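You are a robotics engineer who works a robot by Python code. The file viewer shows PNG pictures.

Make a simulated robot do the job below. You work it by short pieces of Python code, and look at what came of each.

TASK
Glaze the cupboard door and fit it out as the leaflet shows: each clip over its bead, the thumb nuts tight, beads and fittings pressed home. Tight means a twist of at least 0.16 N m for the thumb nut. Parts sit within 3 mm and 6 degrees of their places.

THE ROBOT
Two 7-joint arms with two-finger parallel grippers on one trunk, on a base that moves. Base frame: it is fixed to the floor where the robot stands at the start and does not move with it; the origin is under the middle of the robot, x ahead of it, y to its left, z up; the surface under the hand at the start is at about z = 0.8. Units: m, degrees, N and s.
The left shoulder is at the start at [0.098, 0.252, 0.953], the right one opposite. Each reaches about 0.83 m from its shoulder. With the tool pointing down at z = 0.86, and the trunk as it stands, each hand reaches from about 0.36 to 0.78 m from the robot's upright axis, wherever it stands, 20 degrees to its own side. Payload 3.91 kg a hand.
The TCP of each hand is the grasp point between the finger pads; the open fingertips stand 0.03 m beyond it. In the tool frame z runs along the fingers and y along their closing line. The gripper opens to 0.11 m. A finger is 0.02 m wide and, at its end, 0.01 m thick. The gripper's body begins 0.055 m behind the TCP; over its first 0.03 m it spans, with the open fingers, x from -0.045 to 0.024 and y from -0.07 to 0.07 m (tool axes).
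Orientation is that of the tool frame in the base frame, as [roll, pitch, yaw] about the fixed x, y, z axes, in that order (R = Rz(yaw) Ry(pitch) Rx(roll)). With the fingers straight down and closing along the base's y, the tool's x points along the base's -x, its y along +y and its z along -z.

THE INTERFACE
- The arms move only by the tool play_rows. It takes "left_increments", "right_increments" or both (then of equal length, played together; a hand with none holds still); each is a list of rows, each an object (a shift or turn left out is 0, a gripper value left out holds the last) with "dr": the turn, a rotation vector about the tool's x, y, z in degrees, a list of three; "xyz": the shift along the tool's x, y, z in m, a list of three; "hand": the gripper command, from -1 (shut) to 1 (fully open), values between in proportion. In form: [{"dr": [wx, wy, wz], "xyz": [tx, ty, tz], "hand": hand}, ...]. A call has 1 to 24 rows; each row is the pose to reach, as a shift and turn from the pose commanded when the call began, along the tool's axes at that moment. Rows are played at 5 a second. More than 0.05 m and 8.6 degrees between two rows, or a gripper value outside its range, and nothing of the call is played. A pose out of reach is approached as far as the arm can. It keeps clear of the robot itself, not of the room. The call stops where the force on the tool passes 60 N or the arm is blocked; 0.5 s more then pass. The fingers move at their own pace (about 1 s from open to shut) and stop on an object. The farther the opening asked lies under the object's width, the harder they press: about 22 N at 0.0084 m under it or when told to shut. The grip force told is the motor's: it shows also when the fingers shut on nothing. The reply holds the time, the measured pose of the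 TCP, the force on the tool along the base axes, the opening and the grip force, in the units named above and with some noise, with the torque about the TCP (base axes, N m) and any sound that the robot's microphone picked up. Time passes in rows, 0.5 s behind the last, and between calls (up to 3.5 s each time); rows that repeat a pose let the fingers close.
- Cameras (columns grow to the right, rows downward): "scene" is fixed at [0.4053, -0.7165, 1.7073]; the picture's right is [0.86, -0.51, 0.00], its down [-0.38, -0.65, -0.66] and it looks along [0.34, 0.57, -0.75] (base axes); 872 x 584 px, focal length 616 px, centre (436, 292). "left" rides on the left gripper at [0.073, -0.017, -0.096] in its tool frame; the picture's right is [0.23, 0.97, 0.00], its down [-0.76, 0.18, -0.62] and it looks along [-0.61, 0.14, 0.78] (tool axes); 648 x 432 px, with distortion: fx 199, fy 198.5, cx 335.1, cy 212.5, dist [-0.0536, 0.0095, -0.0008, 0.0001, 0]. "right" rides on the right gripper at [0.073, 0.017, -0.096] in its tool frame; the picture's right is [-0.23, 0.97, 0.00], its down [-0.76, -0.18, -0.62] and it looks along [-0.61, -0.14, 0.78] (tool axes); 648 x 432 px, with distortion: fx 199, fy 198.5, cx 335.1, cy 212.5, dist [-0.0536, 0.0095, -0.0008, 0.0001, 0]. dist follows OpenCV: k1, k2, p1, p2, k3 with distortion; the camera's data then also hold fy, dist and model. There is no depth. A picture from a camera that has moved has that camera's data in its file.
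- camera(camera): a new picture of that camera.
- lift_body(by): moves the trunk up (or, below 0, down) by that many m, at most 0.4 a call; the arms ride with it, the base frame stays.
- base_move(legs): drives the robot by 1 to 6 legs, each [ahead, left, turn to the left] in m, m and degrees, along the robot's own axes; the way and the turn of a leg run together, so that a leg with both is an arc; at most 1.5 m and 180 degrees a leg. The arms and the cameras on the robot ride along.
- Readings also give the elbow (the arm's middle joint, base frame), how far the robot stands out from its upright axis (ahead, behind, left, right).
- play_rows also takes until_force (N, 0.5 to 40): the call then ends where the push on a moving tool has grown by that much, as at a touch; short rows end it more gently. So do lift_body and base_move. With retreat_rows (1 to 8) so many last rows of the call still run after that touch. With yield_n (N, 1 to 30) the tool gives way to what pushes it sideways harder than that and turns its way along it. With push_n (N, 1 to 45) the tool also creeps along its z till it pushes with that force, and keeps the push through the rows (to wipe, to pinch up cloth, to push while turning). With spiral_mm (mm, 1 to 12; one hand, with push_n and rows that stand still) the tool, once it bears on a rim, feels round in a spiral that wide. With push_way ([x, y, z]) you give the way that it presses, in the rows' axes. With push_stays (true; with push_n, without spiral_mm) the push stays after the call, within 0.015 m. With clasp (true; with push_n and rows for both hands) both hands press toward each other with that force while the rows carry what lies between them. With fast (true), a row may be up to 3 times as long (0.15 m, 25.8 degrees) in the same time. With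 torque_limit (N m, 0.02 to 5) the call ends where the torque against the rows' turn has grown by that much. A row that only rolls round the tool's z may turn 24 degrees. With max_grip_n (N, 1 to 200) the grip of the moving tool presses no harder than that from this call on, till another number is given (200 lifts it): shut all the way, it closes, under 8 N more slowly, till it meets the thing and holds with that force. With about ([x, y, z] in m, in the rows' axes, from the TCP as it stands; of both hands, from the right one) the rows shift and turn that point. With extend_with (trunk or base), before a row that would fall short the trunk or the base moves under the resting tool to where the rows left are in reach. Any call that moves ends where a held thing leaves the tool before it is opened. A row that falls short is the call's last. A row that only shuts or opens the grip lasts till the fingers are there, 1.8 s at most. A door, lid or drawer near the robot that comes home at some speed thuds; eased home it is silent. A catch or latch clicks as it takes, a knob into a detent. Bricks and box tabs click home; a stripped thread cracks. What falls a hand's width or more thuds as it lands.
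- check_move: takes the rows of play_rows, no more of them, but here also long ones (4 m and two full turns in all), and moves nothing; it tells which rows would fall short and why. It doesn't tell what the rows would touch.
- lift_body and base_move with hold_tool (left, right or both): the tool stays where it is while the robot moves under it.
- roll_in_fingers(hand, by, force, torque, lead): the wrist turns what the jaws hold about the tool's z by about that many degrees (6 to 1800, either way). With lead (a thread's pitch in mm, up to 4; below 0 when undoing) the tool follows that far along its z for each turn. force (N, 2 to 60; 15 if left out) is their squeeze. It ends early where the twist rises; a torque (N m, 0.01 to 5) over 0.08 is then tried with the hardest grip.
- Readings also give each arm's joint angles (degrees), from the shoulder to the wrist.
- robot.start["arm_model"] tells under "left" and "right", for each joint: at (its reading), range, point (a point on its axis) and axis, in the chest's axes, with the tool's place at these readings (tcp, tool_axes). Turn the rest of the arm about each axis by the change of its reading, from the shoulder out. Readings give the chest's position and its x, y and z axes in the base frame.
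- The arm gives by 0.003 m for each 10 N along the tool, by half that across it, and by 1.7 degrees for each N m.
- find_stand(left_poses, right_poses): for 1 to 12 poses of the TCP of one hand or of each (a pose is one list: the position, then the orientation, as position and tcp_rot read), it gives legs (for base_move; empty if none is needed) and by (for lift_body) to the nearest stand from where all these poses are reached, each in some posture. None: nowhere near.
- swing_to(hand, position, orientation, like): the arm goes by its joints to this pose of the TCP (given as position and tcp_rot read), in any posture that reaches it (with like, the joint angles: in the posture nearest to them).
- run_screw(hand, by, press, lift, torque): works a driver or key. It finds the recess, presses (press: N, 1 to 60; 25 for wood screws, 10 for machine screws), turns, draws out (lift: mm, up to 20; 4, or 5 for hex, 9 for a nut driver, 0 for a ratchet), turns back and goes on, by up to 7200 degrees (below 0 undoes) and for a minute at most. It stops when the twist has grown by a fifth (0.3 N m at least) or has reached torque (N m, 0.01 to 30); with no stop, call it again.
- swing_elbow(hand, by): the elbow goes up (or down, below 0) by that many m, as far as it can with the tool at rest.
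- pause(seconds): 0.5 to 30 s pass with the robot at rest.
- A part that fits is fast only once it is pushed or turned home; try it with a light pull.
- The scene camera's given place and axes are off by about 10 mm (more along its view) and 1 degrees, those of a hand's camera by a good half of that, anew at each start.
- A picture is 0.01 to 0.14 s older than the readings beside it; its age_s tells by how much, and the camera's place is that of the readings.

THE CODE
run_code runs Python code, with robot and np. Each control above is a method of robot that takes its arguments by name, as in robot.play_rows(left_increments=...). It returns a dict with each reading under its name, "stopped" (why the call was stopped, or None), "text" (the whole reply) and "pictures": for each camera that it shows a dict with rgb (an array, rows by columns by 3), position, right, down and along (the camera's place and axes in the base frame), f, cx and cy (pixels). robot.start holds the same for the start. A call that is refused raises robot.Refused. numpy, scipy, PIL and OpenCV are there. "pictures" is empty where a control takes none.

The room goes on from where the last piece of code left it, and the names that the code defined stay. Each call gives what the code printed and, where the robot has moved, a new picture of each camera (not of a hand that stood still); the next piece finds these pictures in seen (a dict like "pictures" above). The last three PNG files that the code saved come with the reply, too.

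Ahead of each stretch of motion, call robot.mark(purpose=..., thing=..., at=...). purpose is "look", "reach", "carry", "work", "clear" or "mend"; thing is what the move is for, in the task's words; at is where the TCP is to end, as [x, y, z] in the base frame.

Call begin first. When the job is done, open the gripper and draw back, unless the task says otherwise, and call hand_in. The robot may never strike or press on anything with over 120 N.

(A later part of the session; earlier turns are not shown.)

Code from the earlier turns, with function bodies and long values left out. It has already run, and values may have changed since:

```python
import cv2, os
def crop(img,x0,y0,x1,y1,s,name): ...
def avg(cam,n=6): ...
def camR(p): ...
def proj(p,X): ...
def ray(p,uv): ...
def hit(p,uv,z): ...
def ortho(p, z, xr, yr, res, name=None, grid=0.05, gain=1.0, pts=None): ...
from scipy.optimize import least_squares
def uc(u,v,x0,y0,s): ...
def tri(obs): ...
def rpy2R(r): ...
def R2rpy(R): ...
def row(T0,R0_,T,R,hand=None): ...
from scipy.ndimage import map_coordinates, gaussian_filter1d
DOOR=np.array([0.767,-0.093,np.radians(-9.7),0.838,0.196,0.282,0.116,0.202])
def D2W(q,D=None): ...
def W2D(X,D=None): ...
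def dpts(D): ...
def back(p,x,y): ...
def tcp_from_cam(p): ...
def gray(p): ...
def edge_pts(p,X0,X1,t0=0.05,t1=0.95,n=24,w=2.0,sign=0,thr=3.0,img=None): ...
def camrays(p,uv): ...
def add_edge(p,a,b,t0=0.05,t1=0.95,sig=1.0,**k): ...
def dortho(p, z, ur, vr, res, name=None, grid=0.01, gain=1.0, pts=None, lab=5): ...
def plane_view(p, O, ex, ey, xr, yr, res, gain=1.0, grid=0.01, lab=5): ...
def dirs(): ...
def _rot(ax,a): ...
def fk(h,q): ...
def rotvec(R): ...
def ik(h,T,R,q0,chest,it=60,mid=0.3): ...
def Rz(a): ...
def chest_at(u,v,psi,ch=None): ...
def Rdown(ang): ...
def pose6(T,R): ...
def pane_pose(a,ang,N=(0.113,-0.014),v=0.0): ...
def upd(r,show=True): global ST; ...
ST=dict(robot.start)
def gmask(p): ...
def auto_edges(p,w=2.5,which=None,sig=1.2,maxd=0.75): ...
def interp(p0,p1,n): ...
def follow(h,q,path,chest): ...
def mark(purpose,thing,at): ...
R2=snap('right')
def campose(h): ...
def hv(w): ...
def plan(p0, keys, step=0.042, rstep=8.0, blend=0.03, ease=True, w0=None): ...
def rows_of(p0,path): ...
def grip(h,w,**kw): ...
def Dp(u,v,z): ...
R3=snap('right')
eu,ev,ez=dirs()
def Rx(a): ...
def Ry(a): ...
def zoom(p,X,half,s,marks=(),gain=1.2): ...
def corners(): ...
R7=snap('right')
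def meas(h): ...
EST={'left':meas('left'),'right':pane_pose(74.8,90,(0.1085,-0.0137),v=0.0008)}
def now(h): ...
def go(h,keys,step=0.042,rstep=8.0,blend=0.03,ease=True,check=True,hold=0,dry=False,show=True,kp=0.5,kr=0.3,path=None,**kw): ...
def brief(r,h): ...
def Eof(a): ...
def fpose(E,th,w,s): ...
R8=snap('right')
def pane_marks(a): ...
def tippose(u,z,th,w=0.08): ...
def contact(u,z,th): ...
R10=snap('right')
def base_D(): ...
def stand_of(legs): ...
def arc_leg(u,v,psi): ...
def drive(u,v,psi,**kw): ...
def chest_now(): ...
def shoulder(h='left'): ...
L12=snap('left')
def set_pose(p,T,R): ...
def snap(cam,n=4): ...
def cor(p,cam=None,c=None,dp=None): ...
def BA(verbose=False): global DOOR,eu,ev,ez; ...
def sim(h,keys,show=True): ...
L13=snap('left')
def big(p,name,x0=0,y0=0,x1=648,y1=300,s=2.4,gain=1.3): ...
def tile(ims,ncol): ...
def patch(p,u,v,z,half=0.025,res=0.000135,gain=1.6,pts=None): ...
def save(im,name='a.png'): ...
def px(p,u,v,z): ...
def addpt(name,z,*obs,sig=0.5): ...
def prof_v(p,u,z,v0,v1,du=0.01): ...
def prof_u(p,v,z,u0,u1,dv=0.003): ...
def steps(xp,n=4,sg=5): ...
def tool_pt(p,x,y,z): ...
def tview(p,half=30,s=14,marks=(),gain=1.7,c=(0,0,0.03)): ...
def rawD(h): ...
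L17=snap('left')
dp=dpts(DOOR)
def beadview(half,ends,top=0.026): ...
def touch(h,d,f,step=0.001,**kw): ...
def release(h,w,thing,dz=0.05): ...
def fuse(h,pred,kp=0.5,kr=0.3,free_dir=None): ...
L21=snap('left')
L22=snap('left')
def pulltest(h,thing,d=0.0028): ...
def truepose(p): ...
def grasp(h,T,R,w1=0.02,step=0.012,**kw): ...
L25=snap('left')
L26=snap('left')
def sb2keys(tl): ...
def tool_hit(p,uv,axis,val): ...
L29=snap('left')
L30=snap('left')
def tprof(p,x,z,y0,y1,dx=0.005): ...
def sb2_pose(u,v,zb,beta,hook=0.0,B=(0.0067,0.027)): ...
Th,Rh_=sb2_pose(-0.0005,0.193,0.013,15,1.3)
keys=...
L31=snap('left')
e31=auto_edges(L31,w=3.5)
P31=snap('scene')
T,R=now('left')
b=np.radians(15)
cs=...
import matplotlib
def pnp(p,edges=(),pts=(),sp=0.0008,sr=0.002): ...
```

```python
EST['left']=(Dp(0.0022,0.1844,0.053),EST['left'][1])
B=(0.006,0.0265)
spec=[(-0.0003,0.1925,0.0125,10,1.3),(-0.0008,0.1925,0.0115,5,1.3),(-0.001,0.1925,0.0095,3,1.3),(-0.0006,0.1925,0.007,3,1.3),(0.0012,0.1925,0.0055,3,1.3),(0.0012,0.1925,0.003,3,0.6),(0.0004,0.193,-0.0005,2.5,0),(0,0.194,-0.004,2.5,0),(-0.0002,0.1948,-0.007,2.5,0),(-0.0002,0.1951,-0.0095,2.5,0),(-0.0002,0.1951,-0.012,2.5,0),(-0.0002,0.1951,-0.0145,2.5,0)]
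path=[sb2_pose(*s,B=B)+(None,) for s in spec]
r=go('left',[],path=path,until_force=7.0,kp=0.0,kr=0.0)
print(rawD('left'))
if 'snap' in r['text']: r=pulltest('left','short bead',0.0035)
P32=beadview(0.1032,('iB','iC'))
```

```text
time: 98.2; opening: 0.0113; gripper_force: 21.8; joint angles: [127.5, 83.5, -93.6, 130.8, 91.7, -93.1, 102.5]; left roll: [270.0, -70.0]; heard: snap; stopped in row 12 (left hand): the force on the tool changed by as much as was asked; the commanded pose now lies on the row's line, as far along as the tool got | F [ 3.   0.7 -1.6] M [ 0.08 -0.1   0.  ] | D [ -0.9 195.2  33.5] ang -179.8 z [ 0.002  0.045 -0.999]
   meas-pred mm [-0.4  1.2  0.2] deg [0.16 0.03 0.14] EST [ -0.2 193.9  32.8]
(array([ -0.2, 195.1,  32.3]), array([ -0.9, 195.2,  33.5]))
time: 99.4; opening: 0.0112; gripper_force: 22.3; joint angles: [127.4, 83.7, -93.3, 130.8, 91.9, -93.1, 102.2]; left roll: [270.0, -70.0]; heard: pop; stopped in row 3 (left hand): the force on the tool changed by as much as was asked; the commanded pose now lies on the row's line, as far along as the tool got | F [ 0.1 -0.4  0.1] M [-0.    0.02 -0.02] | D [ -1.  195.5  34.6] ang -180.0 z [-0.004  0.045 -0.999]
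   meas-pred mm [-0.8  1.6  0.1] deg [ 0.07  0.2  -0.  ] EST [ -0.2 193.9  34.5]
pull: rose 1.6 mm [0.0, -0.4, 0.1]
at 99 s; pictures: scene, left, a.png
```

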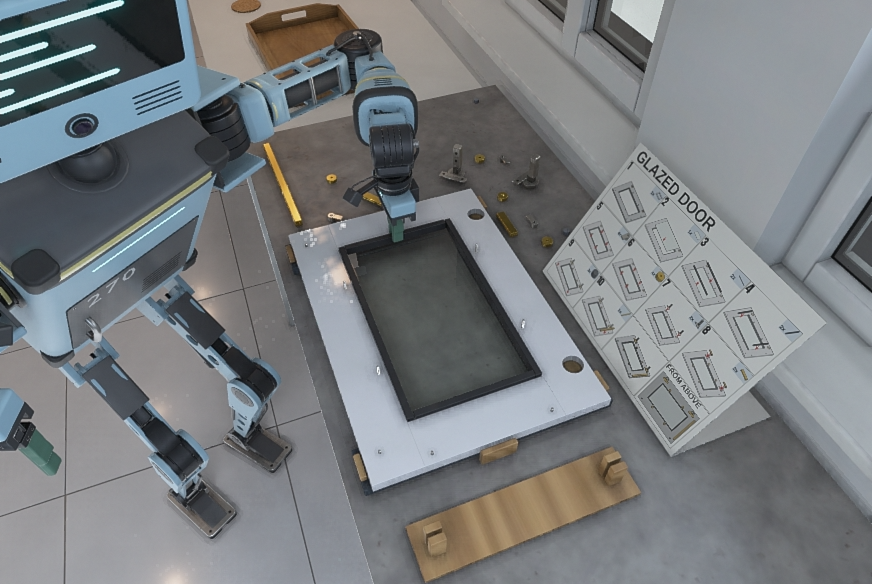

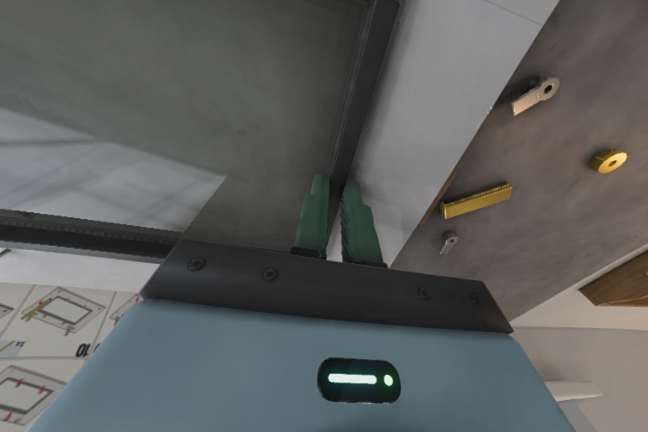

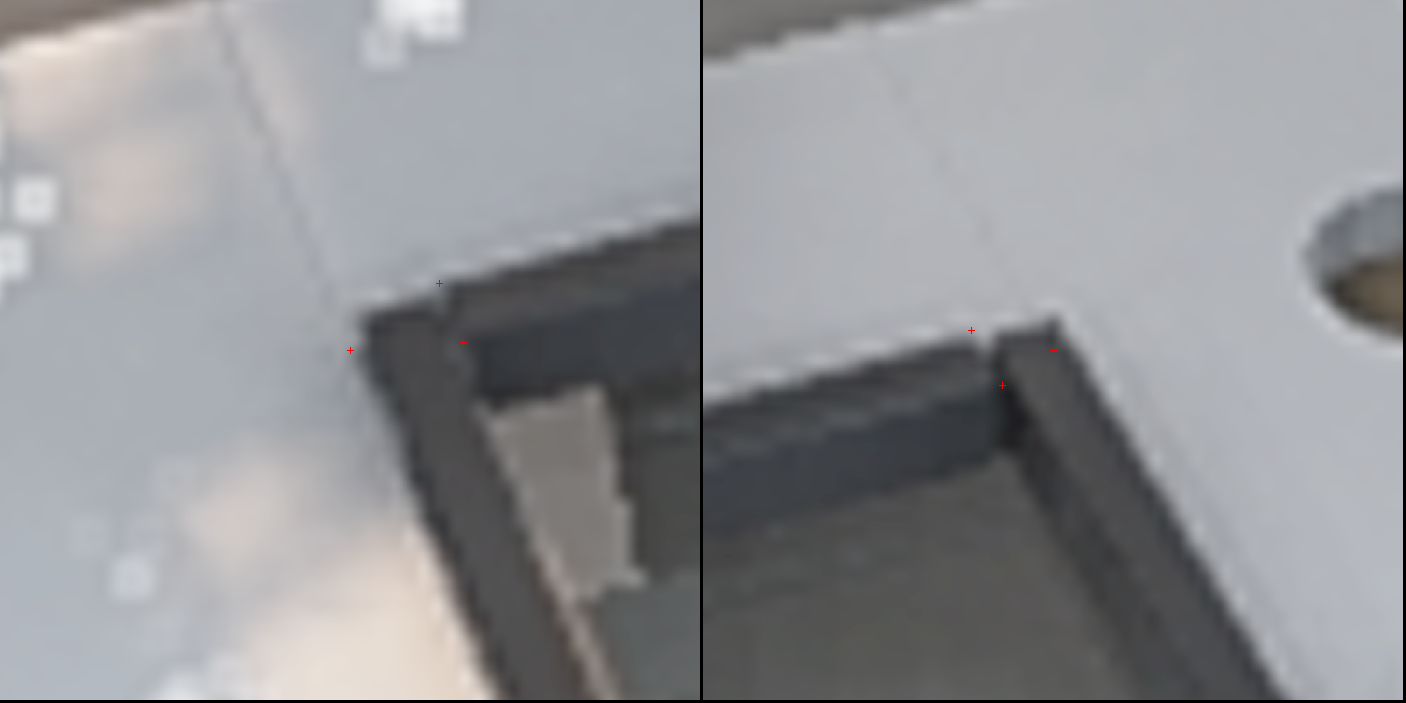

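```python
T,R=now('left'); mark('mend','short bead',T)
R1_=_rot(eu,np.radians(1.0))@Rdown(180)
path=[(T+ez*0.005-ev*0.0005,R,None),(T+ez*0.0095-ev*0.0005,R1_,None),(T+ez*0.0095-ev*0.0005,R1_,None)]
r=go('left',[],path=path,kp=0.5,kr=0.3)
L33=snap('left'); print([steps(tprof(L33,x,0.025,-0.015,0.012),4,3) for x in (0.04,0.075)])
path=[(Dp(-0.0002,0.1943,z),R1_,None) for z in (0.041,0.038)]+[(Dp(-0.0002,0.1948,z),R1_,None) for z in (0.0355,0.033,0.031,0.029,0.027)]
r=go('left',[],path=path,until_force=11.0,kp=0.0,kr=0.0)
print(rawD('left'))
```

```text
time: 100.3; opening: 0.0112; gripper_force: 22.4; joint angles: [128.1, 84.5, -92.1, 131.3, 92.8, -93.2, 101.9]; left roll: [270.0, -70.0] | F [ 1.   0.1 -0.8] M [ 0.03 -0.02 -0.02] | D [ -1.1 195.4  43.9] ang -180.0 z [-0.     0.021 -1.   ]
   meas-pred mm [-0.   1.9 -0.6] deg [ 0.1  -0.    0.03] EST [ -0.2 195.   43.7]
[[(-6.1, -10.8), (-4.6, -10.1), (5.6, 22.3), (9.8, 8.9)], [(-4.6, -10.5), (5.5, 15.7), (9.1, 13.8), (11.0, 9.2)]]
time: 102.2; opening: 0.0112; gripper_force: 22.0; joint angles: [126.5, 84.4, -92.6, 131.2, 91.4, -92.1, 102.0]; left roll: [270.0, -70.0]; heard: snap; stopped in row 7 (left hand): the force on the tool changed by as much as was asked; the commanded pose now lies on the row's line, as far along as the tool got | F [1.2 2.2 1.6] M [ 0.18 -0.02 -0.01] | D [ -0.1 196.2  34.8] ang 179.9 z [ 0.     0.026 -1.   ]
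   meas-pred mm [-0.1  1.5 -0. ] deg [ 0.56 -0.03 -0.03] EST [ -0.2 194.8  33.7]
(array([ -0.4, 196.4,  32.6]), array([ -0.1, 196.2,  34.8]))
at 102 s; pictures: scene
```

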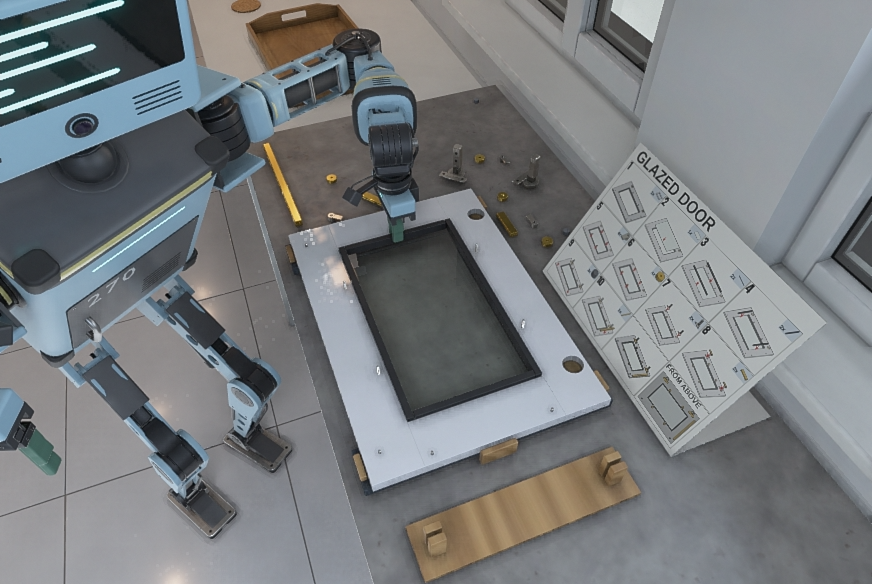

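```python
def pulltest(h,thing,f=4.0,d=0.0036):
    T,R=now(h); mark('work',thing,T); z0=W2D(meas(h)[0])[2]; F0=ST[h+'_contact_force'][2]
    r=go(h,[],path=[(T+ez*d*k/4,R,None) for k in (1,2,3,4)],until_force=float(np.clip(f+min(F0,0),2,f)),kp=0.0,kr=0.0,check=False)
    print('pull: rose %.1f mm'%((W2D(meas(h)[0])[2]-z0)*1000)); return r
r=pulltest('left','short bead')
P34=beadview(0.1032,('iB','iC'))
```

```text
time: 103.3; opening: 0.0109; gripper_force: 22.0; joint angles: [126.4, 84.3, -92.5, 131.2, 91.4, -92.2, 102.0]; left roll: [270.0, -70.0]; stopped in row 3 (left hand): the force on the tool changed by as much as was asked; the commanded pose now lies on the row's line, as far along as the tool got | F [1.6 3.8 1.1] M [-0.02 -0.03 -0.02] | D [ -0.1 196.1  34.8] ang -180.0 z [-0.     0.028 -1.   ]
   meas-pred mm [-0.1  1.4  0. ] deg [ 0.66 -0.02  0.02] EST [ -0.2 194.8  33.7]
pull: rose 0.0 mm
at 103 s; pictures: scene, a.png
```

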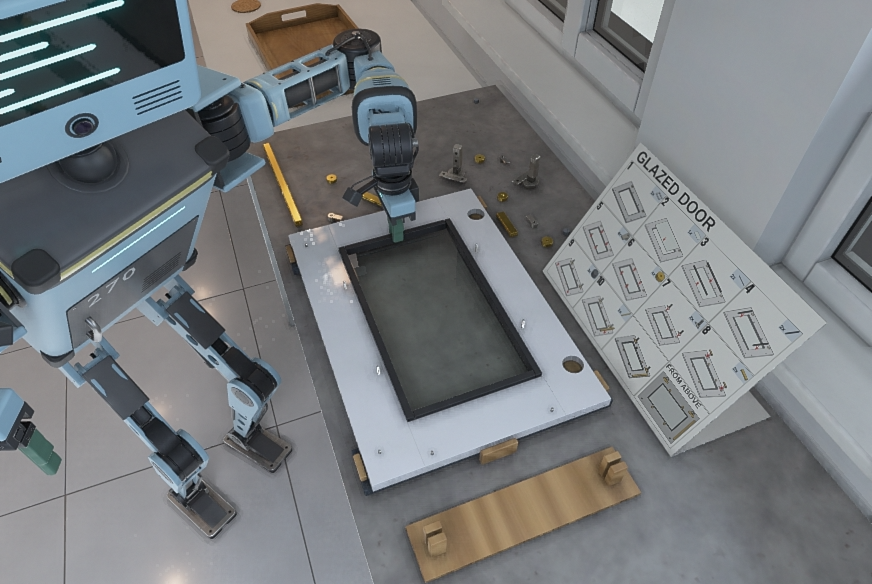

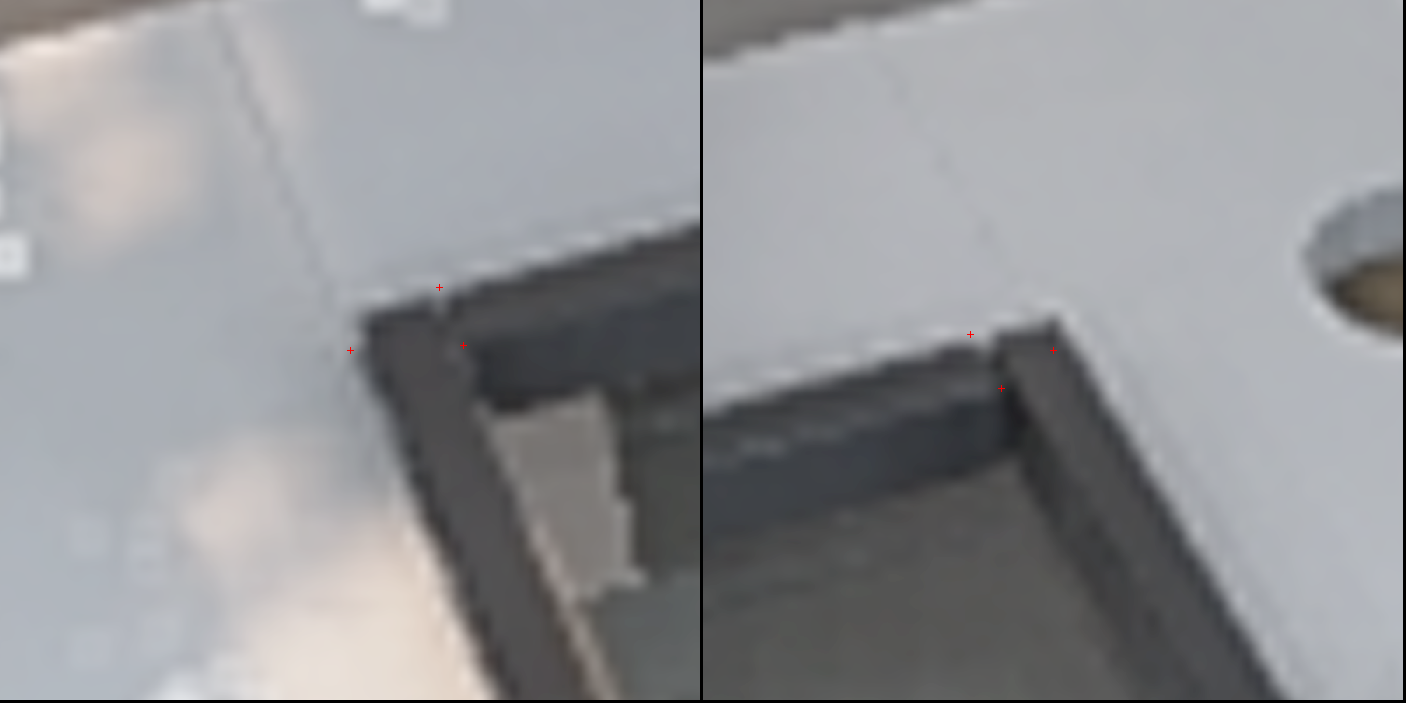

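```python
L34=snap('left')
def side(p,u,v,z0=-0.005,z1=0.03,half=0.015,res=0.0001,gain=1.3):
    C=cor(p)['position']; O=Dp(u,v,0); d=O-C; d[2]=0; d/=np.linalg.norm(d); ex=np.array([d[1],-d[0],0])
    return plane_view(p,O,ex,ez,(-half,half),(z0,z1),res,gain,grid=0.005,lab=1)
ims=[side(R8,-0.13,0.1),side(R10,-0.13,0.1),side(L17,0.13,0.1),side(L26,-0.13,-0.1),side(R3,0.13,-0.1),side(P34,-0.13,-0.1),side(P34,0.13,-0.1),side(R10,0.13,-0.1),side(R7,0.13,0.1),side(R7,-0.13,0.1)]
save(tile(ims,5))
ims=[patch(L34,-0.09,0.33,-0.029),patch(L34,0.07,0.36,-0.029),patch(L13,0.07,0.36,-0.029),patch(L34,-0.065,0.463,-0.029),patch(L12,0.32,0.385,-0.029),patch(L12,0.29,0.17,-0.029),patch(L21,0.32,0.385,-0.029),patch(R2,0.29,0.17,-0.029),patch(P34,0.32,0.385,-0.029),patch(P34,0.29,0.17,-0.029),patch(L13,0.29,0.17,-0.029),patch(P34,-0.09,0.33,-0.029)]
save(tile(ims,4),'b.png')
```

```text
at 103 s; pictures: a.png, b.png
```

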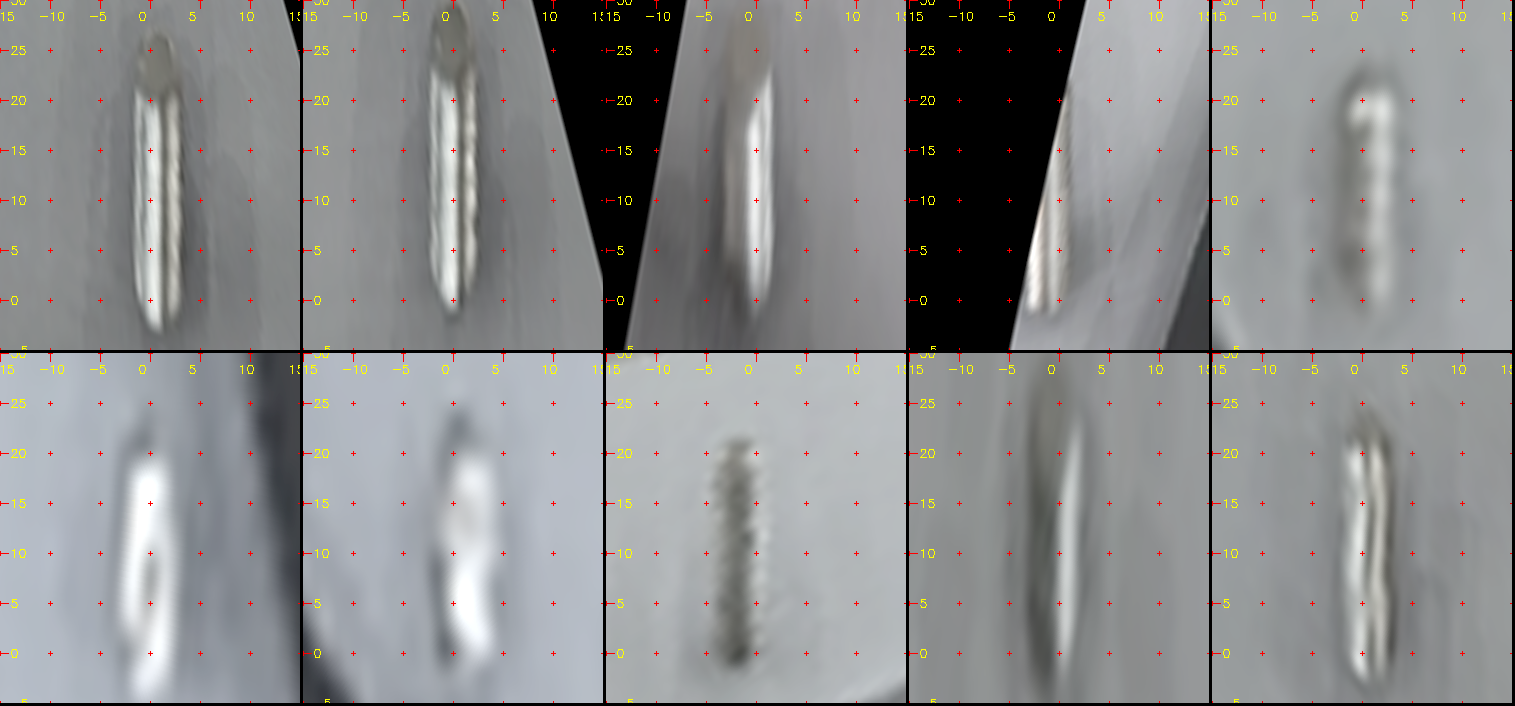

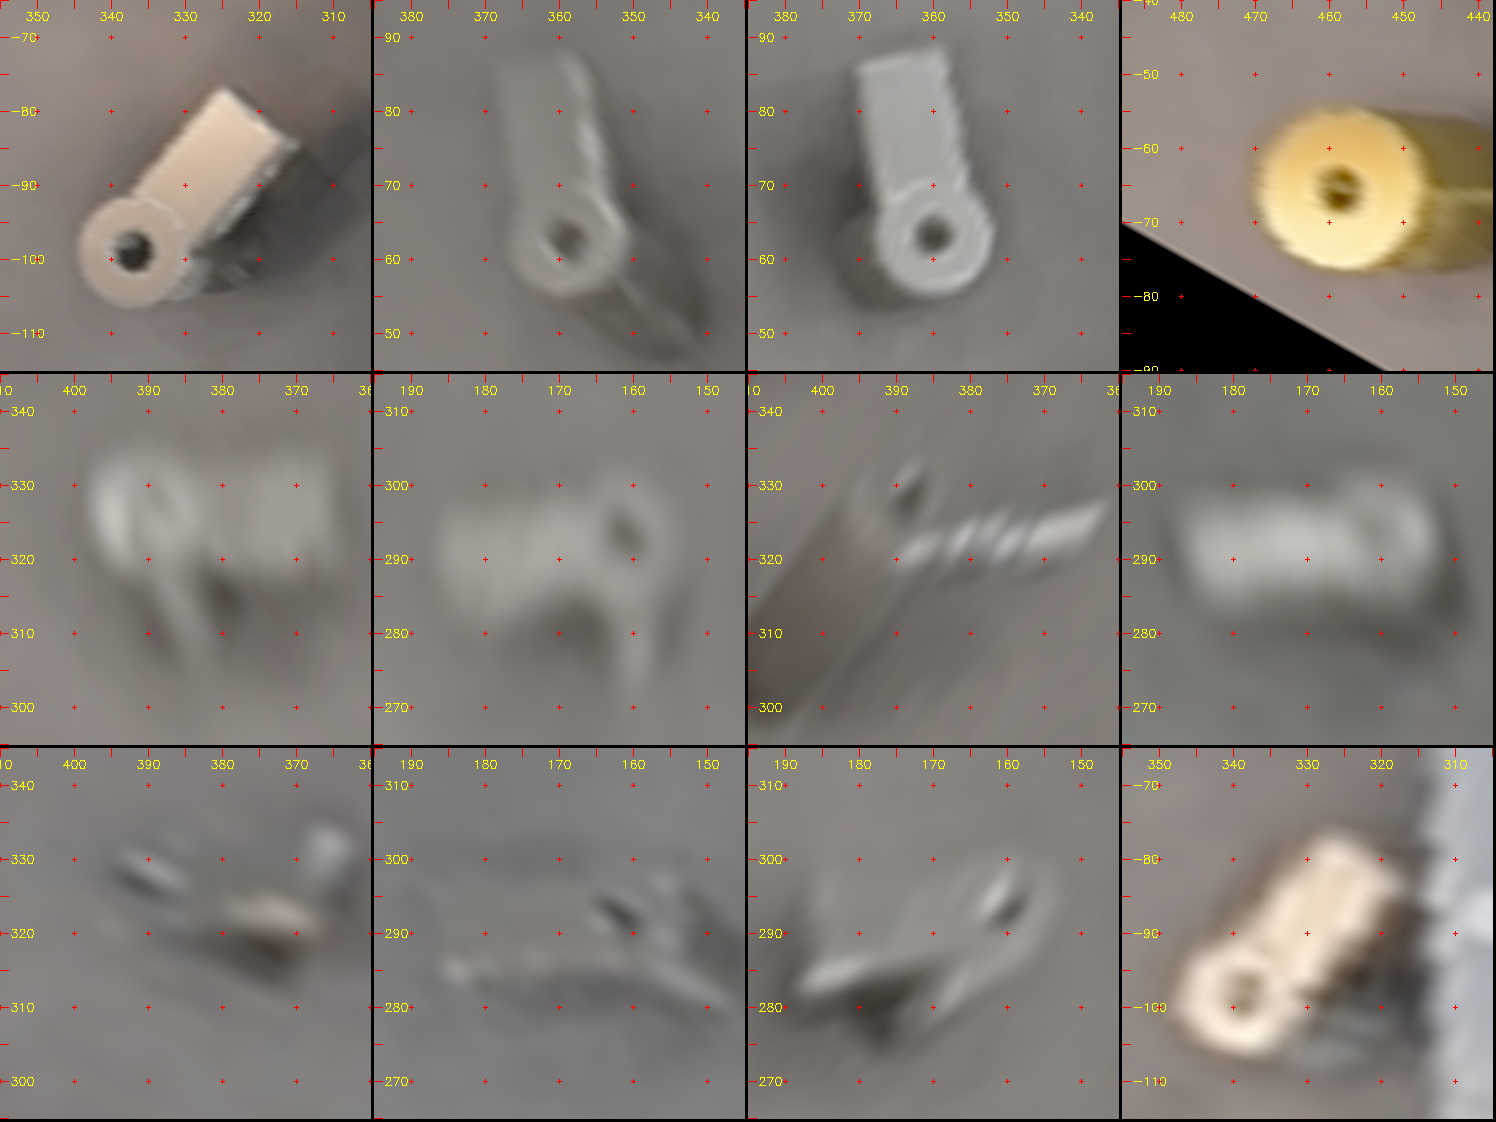

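```python
def cfit(p,O,ex,ey,radii,search=0.004,wts=None,arc=None,res=0.0002):
    # best centre of concentric circles in the plane (O,ex,ey); returns offsets along ex, ey
    q=cor(p); H=search+max(radii)+0.002; xs=np.arange(-H,H,res); X,Y=np.meshgrid(xs,xs)
    uv=proj(q,O+X[...,None]*ex+Y[...,None]*ey).astype(np.float32); src=p['f32'] if 'f32' in p else p['rgb'].astype(np.float32)
    im=cv2.GaussianBlur(np.sqrt(np.clip(cv2.remap(src,uv[...,0],uv[...,1],cv2.INTER_CUBIC),0,None)),(0,0),1.0)
    gx=cv2.Sobel(im,cv2.CV_32F,1,0); gy=cv2.Sobel(im,cv2.CV_32F,0,1)
    a=np.radians(np.arange(0,360,5) if arc is None else np.arange(arc[0],arc[1],5)); cs=np.arange(-search,search+1e-9,0.0001); CX,CY=np.meshgrid(cs,cs); S=0
    for k,r in enumerate(radii):
        px_=((CX[...,None]+r*np.cos(a)+H)/res).reshape(-1,len(a)).astype(np.float32); py_=((CY[...,None]+r*np.sin(a)+H)/res).reshape(-1,len(a)).astype(np.float32)
        g=cv2.remap(gx,px_,py_,cv2.INTER_LINEAR)*np.cos(a)[:,None]+cv2.remap(gy,px_,py_,cv2.INTER_LINEAR)*np.sin(a)[:,None]
        S=S+(1 if wts is None else wts[k])*np.sqrt(np.linalg.norm(g,axis=-1)).mean(1)
    i=np.argmax(S); return np.array([CX.ravel()[i],CY.ravel()[i]]),float(S[i])
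def ringview(p,O,ex,ey,c,radii,half=0.03,res=0.0001,gain=1.5,lines=()):
    im=plane_view(p,O,ex,ey,(-half,half),(-half,half),res,gain,grid=0.005,lab=2)
    for r in radii:
        for a in np.radians(np.arange(0,360,15)):
            cv2.circle(im,(int(round((c[0]+r*np.cos(a)+half)/res)),int(round((half-c[1]-r*np.sin(a))/res))),1,(0,255,0),-1)
    for x,y in lines: cv2.drawMarker(im,(int(round((x+half)/res)),int(round((half-y)/res))),(0,255,255),cv2.MARKER_CROSS,7,1)
    return im
def tongue(c,a):
    d=np.array([np.cos(np.radians(a)),np.sin(np.radians(a))]); n=np.array([-d[1],d[0]])
    return [c+d*l+n*s*0.006 for l in (0.012,0.018,0.024) for s in (-1,1)]
def tfit(p,O,ex,ey,c,a0,span=15):
    q=cor(p); g=np.sqrt(np.clip(gray(p),0,None)); best=None
    for a in np.arange(a0-span,a0+span,0.25):
        d=np.array([np.cos(np.radians(a)),np.sin(np.radians(a))]); n=np.array([-d[1],d[0]]); l=np.arange(0.009,0.023,0.0005); s=0
        for sg in (-1,1):
            v=[]
            for w in (0.0054,0.0064):
                P=c+l[:,None]*d+n*sg*w; uv=proj(q,O+P[:,:1]*ex+P[:,1:]*ey); v.append(map_coordinates(g,[uv[:,1],uv[:,0]],order=1))
            s+=np.sqrt(np.abs(np.mean(v[0]-v[1])))
        if best is None or s>best[0]: best=(s,a)
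    return best[1]
def find_clip(p,u,v,a,z=-0.029,name='a.png'):
    O=Dp(u,v,z); c,s=cfit(p,O,-ev,eu,(0.0026,0.0075)); at=tfit(p,O,-ev,eu,c,a+90)
    save(ringview(p,O,-ev,eu,c,(0.0026,0.0075),lines=tongue(c,at)),name)
    print('clip at',round((u+c[1])*1000,1),round((v-c[0])*1000,1),'tongue',at-90,'score',round(s,2)); return u+c[1],v-c[0],at-90
release('left',0.022,'short bead')
T,R=now('left')
mark('reach','clip',Dp(0.063,0.36,-0.0063))
keys=[(T+ez*0.04,R,0.028),(Dp(0.06,0.335,0.07),Rdown(189),0.032),(Dp(0.063,0.36,0.045),Rdown(190)),(Dp(0.063,0.36,0.02),Rdown(190))]
r=go('left',keys,blend=0.02); print(rawD('left'))
L35=snap('left'); cl=find_clip(L35,0.063,0.36,10)
```

```text
time: 104.0; mean force: [0.82, 0.88, 0.03]; opening: 0.0217; gripper_force: 0.0; joint angles: [126.4, 84.4, -92.4, 131.2, 91.5, -91.7, 101.9]; left roll: [270.0, -70.0] | F [ 0.9 -0.4 -0.8] M [-0.02  0.01  0.  ] | D [ -1.5 194.5  34. ] ang -180.0 z [-0.005  0.019 -1.   ]
time: 106.1; opening: 0.0322; gripper_force: 0.0; joint angles: [128.4, 115.4, -94.9, 128.2, 88.3, -91.8, 78.0]; left roll: [250.0, -90.0] | F [-0.5 -0.2 -1.1] M [0.01 0.03 0.  ] | D [ 62.5 361.3  21.7] ang -170.0 z [-0.     0.002 -1.   ]
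   meas-pred mm [-0.2  1.4  1.1] deg [ 0.12  0.13 -0.03] EST [ 62.9 360.9  20.6]
(array([ 63.1, 361.6,  20.4]), array([ 62.5, 361.3,  21.7]))
clip at 63.4 360.5 tongue 9.5 score 4.45
at 106 s; pictures: scene, left, a.png
```

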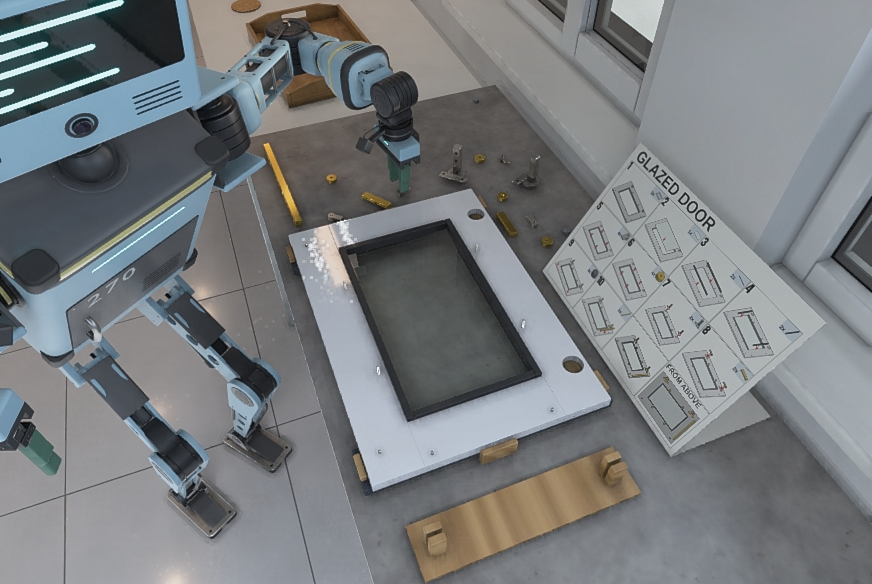

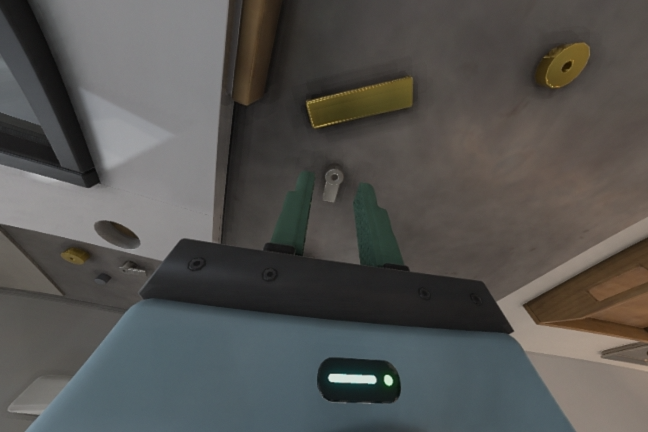

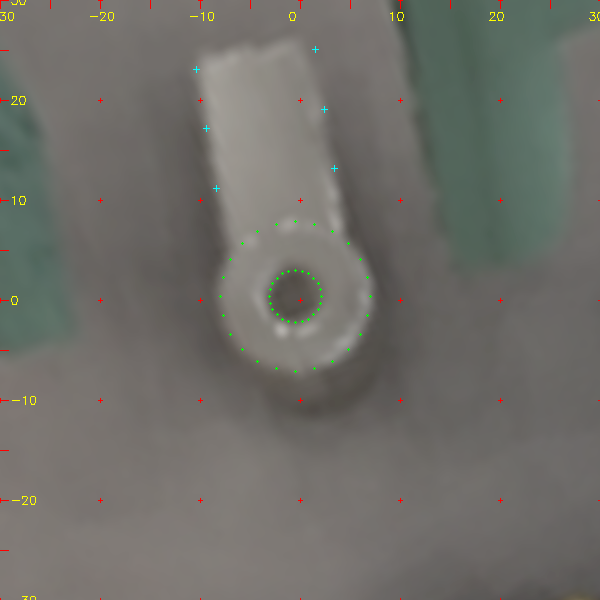

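```python
def tfit(p,O,ex,ey,c,a0,span=15):
    q=cor(p); g=np.sqrt(np.clip(gray(p),0,None)); best=None
    for a in np.arange(a0-span,a0+span,0.25):
        d=np.array([np.cos(np.radians(a)),np.sin(np.radians(a))]); n=np.array([-d[1],d[0]]); l=np.arange(0.009,0.023,0.0005); s=0
        for sg in (-1,1):
            v=[]
            for w in (0.005,0.006):
                P=c+l[:,None]*d+n*sg*w; uv=proj(q,O+P[:,:1]*ex+P[:,1:]*ey); v.append(map_coordinates(g,[uv[:,1],uv[:,0]],order=1))
            s+=np.sqrt(np.abs(np.mean(v[0]-v[1])))
        if best is None or s>best[0]: best=(s,a)
    return best[1]
def tongue(c,a):
    d=np.array([np.cos(np.radians(a)),np.sin(np.radians(a))]); n=np.array([-d[1],d[0]])
    return [c+d*l+n*s*0.0055 for l in (0.012,0.018,0.0245) for s in (-1,1)]
def inhand(p,zt,radii,clip=False,half=0.03,wts=None):
    # picture: right = -y, up = -x of the tool
    T,R=p['tcp']; O=T+R[:,2]*zt; ex,ey=-R[:,1],-R[:,0]; c,s=cfit(p,O,ex,ey,radii,wts=wts)
    at=tfit(p,O,ex,ey,c,90) if clip else None
    print('in hand x %.2f y %.2f'%(-c[1]*1000,-c[0]*1000),'tongue',None if at is None else at-90,'score',round(s,2))
    return np.array([-c[1],-c[0]]),ringview(p,O,ex,ey,c,radii,half=half,lines=tongue(c,at) if clip else ())
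r=grasp('left',Dp(cl[0],cl[1],-0.0063),Rdown(180+cl[2]),w1=0.024); print(rawD('left'))
L36=snap('left'); T,R=now('left'); zt=W2D(T)[2]+0.029; print(zt)
c,im=inhand(L36,zt,(0.0026,0.0075),True); save(im)
```

```text
time: 107.7; opening: 0.014; gripper_force: 22.1; joint angles: [126.0, 115.0, -98.9, 127.9, 85.4, -86.5, 77.8]; left roll: [250.0, -90.0] | F [ 0.6  0.2 -0.9] M [-0.    0.01 -0.02] | D [ 62.4 359.8  -6.9] ang -170.6 z [-0.004  0.005 -1.   ]
   meas-pred mm [-1.1 -0.7 -0.9] deg [ 0.23  0.19 -0.07] EST [ 62.8 360.1  -6.8]
(array([ 62.2, 359.7,  -7.5]), array([ 62.4, 359.8,  -6.9]))
0.022218783319995026
in hand x -1.40 y 0.10 tongue 1.25 score 4.76
at 108 s; pictures: scene, left, a.png
```

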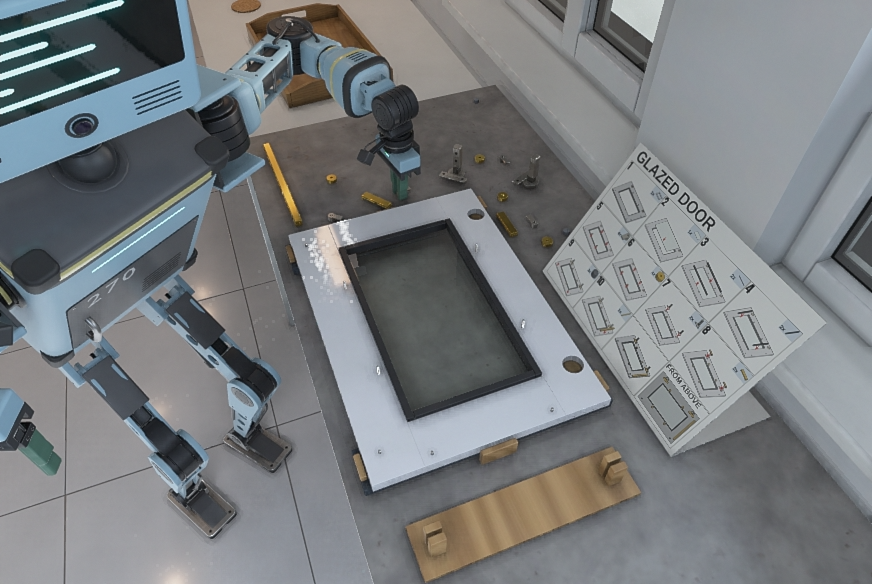

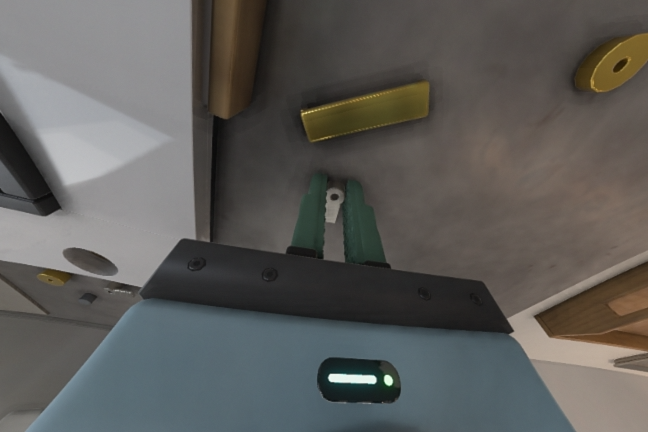

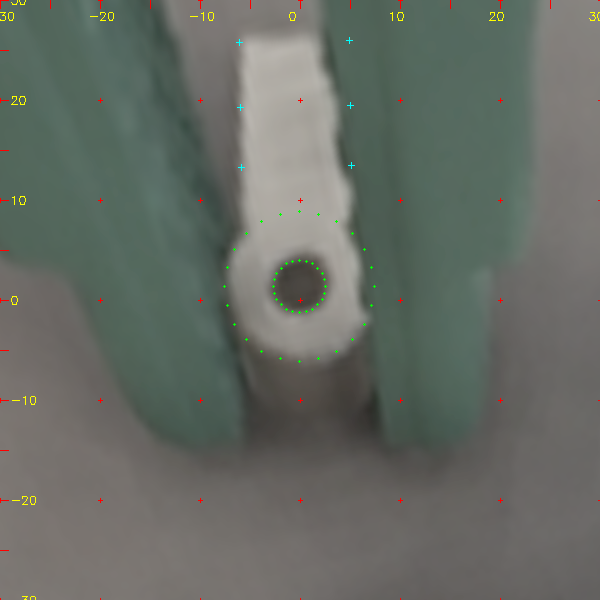

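```python
def studview(p,u,v,gain=1.4,half=0.02):
    T,R=p['tcp']; ex,ey=-R[:,1],-R[:,0]; ex=np.array([ex[0],ex[1],0]); ex/=np.linalg.norm(ex); ey=np.cross(ez,ex)
    ims=[]
    for z in (0.022,0.0):
        O=Dp(u,v,z); ims.append(ringview(p,O,ex,ey,np.zeros(2),(0.0025,),half=half,res=half/300,gain=gain))
    return ims,ex,ey
T,R=now('left'); S1=(-0.1305,-0.1); Rp=Rdown(180); off=np.array([-0.0012,0.0001,0])
Tp=Dp(*S1,0.032)-Rp@off
mark('carry','clip',Tp)
keys=[(T+ez*0.085,R),(Tp+ez*0.06+(T-Tp)*[0.06,0.06,0],Rp),(Tp+ez*0.042,Rp)]
r=go('left',keys,blend=0.025); print(rawD('left'))
L37=snap('left'); e37=auto_edges(L37,w=3.5,which=['AB','BC','CD','DA']); 
c,im=inhand(L37,0.0218,(0.0026,0.0075),True)
pnp(L37,e37)
ims,ex,ey=studview(L37,*S1); save(tile([im]+ims,3))
```

```text
time: 111.3; opening: 0.014; gripper_force: 21.5; joint angles: [126.5, 26.0, -88.5, 92.8, 93.5, -93.2, 122.1]; left roll: [290.0, -50.0] | F [-0.2  0.5 -0.2] M [0.03 0.01 0.02] | D [-132.3 -100.9   74.4] ang -180.0 z [ 0.005  0.    -1.   ]
   meas-pred mm [-0.6 -1.1 -1. ] deg [-0.08 -0.27  0.02] EST [-132.  -100.8   73.5]
(array([-132.3, -101.5,   71.7]), array([-132.3, -100.9,   74.4]))
left BC 20 off -0.76 
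left DA 15 off 1.43 
in hand x -1.30 y 0.20 tongue 13.75 score 3.29
pnp: TCP [-132.  -101.5   73.6] was [-132.  -100.8   73.5] rot [-0.1   0.01 -0.02] rms 0.09
at 111 s; pictures: scene, left, a.png
```

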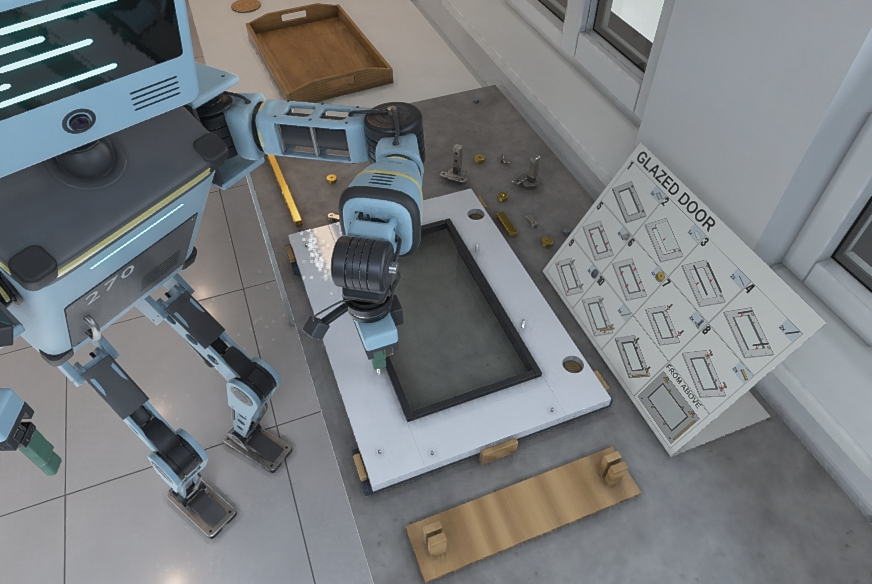

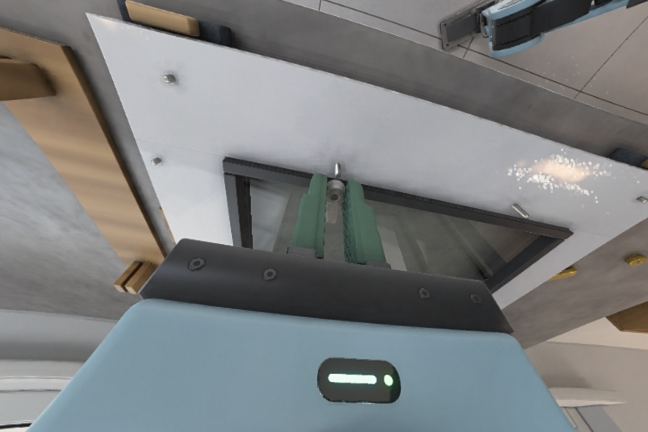

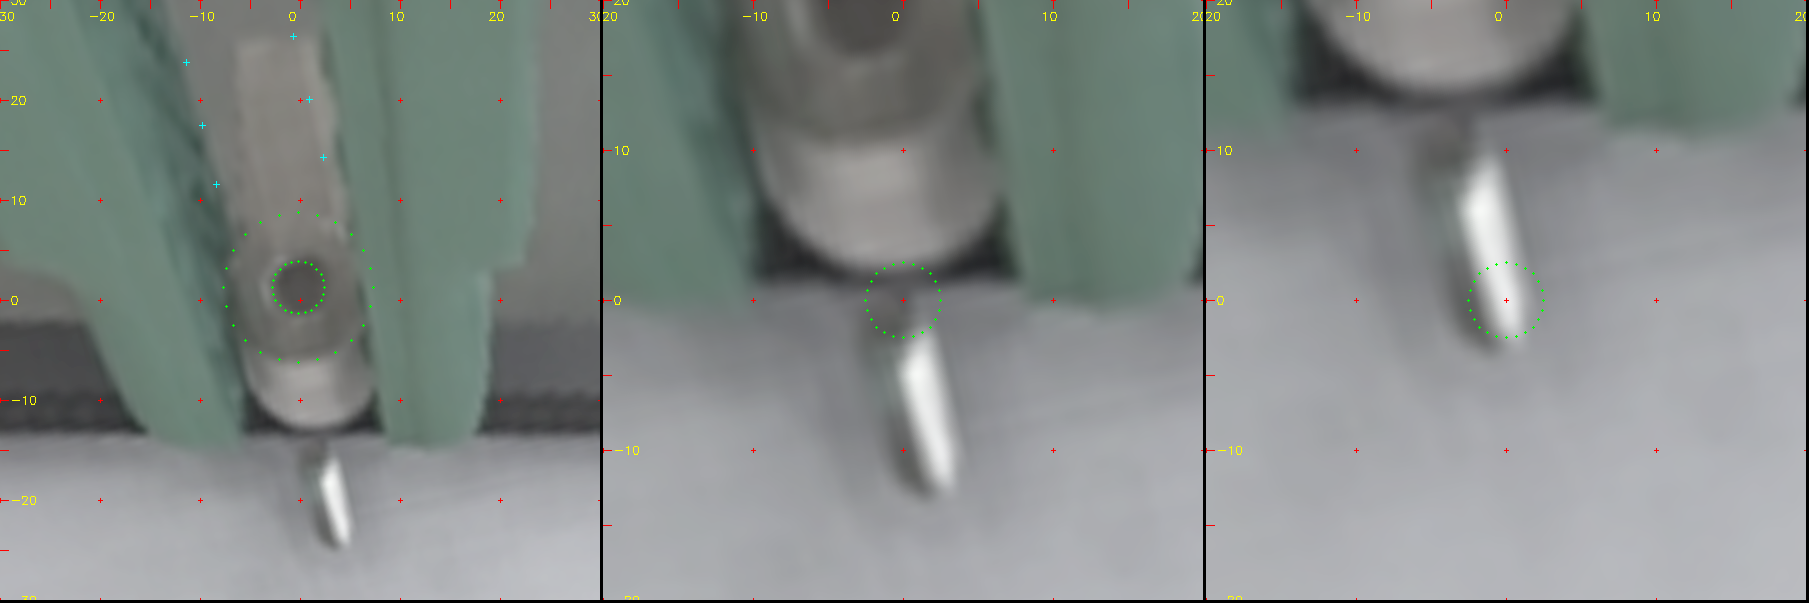

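```python
T,R=now('left'); T1=T-eu*0.0008+ev*0.002
r=go('left',[],path=[(T1-ez*0.008,R,None),(T1-ez*0.015,R,None),(T1-ez*0.017,R,None)],kp=0.3,kr=0.2); print(rawD('left'))
L38=snap('left'); e38=auto_edges(L38,w=3.5,which=['AB','BC','CD','DA']); 
c,im=inhand(L38,0.0218,(0.0026,0.0075))
Tt,Rt_=pnp(L38,e38); print('hole',(W2D(Tt+Rt_@np.array([c[0],c[1],0.031]))*1000).round(1))
ims,ex,ey=studview(L38,-0.1315,-0.0993); save(tile([ims[1],side(L38,-0.1315,-0.0993,res=0.00006)],3))
```

```text
time: 112.2; opening: 0.014; gripper_force: 21.7; joint angles: [124.8, 26.5, -89.2, 93.7, 92.0, -91.9, 122.5]; left roll: [290.0, -50.0] | F [ 0.4  0.1 -0.4] M [-0.01 -0.   -0.01] | D [-133.   -99.4   56.4] ang -180.0 z [ 0.005  0.    -1.   ]
   meas-pred mm [ 0.7 -1.1 -0.7] deg [-0.01 -0.2   0.04] EST [-132.6  -99.2   56.3]
(array([-131.2, -100.2,   55.2]), array([-133. ,  -99.4,   56.4]))
left BC 18 off -0.39 
left DA 15 off 0.99 
in hand x -1.30 y 0.20 tongue None score 3.16
pnp: TCP [-132.6  -99.6   56.4] was [-132.6  -99.2   56.3] rot [-0.06  0.   -0.01] rms 0.07
hole [-131.2  -99.5   25.4]
at 112 s; pictures: scene, left, a.png
```

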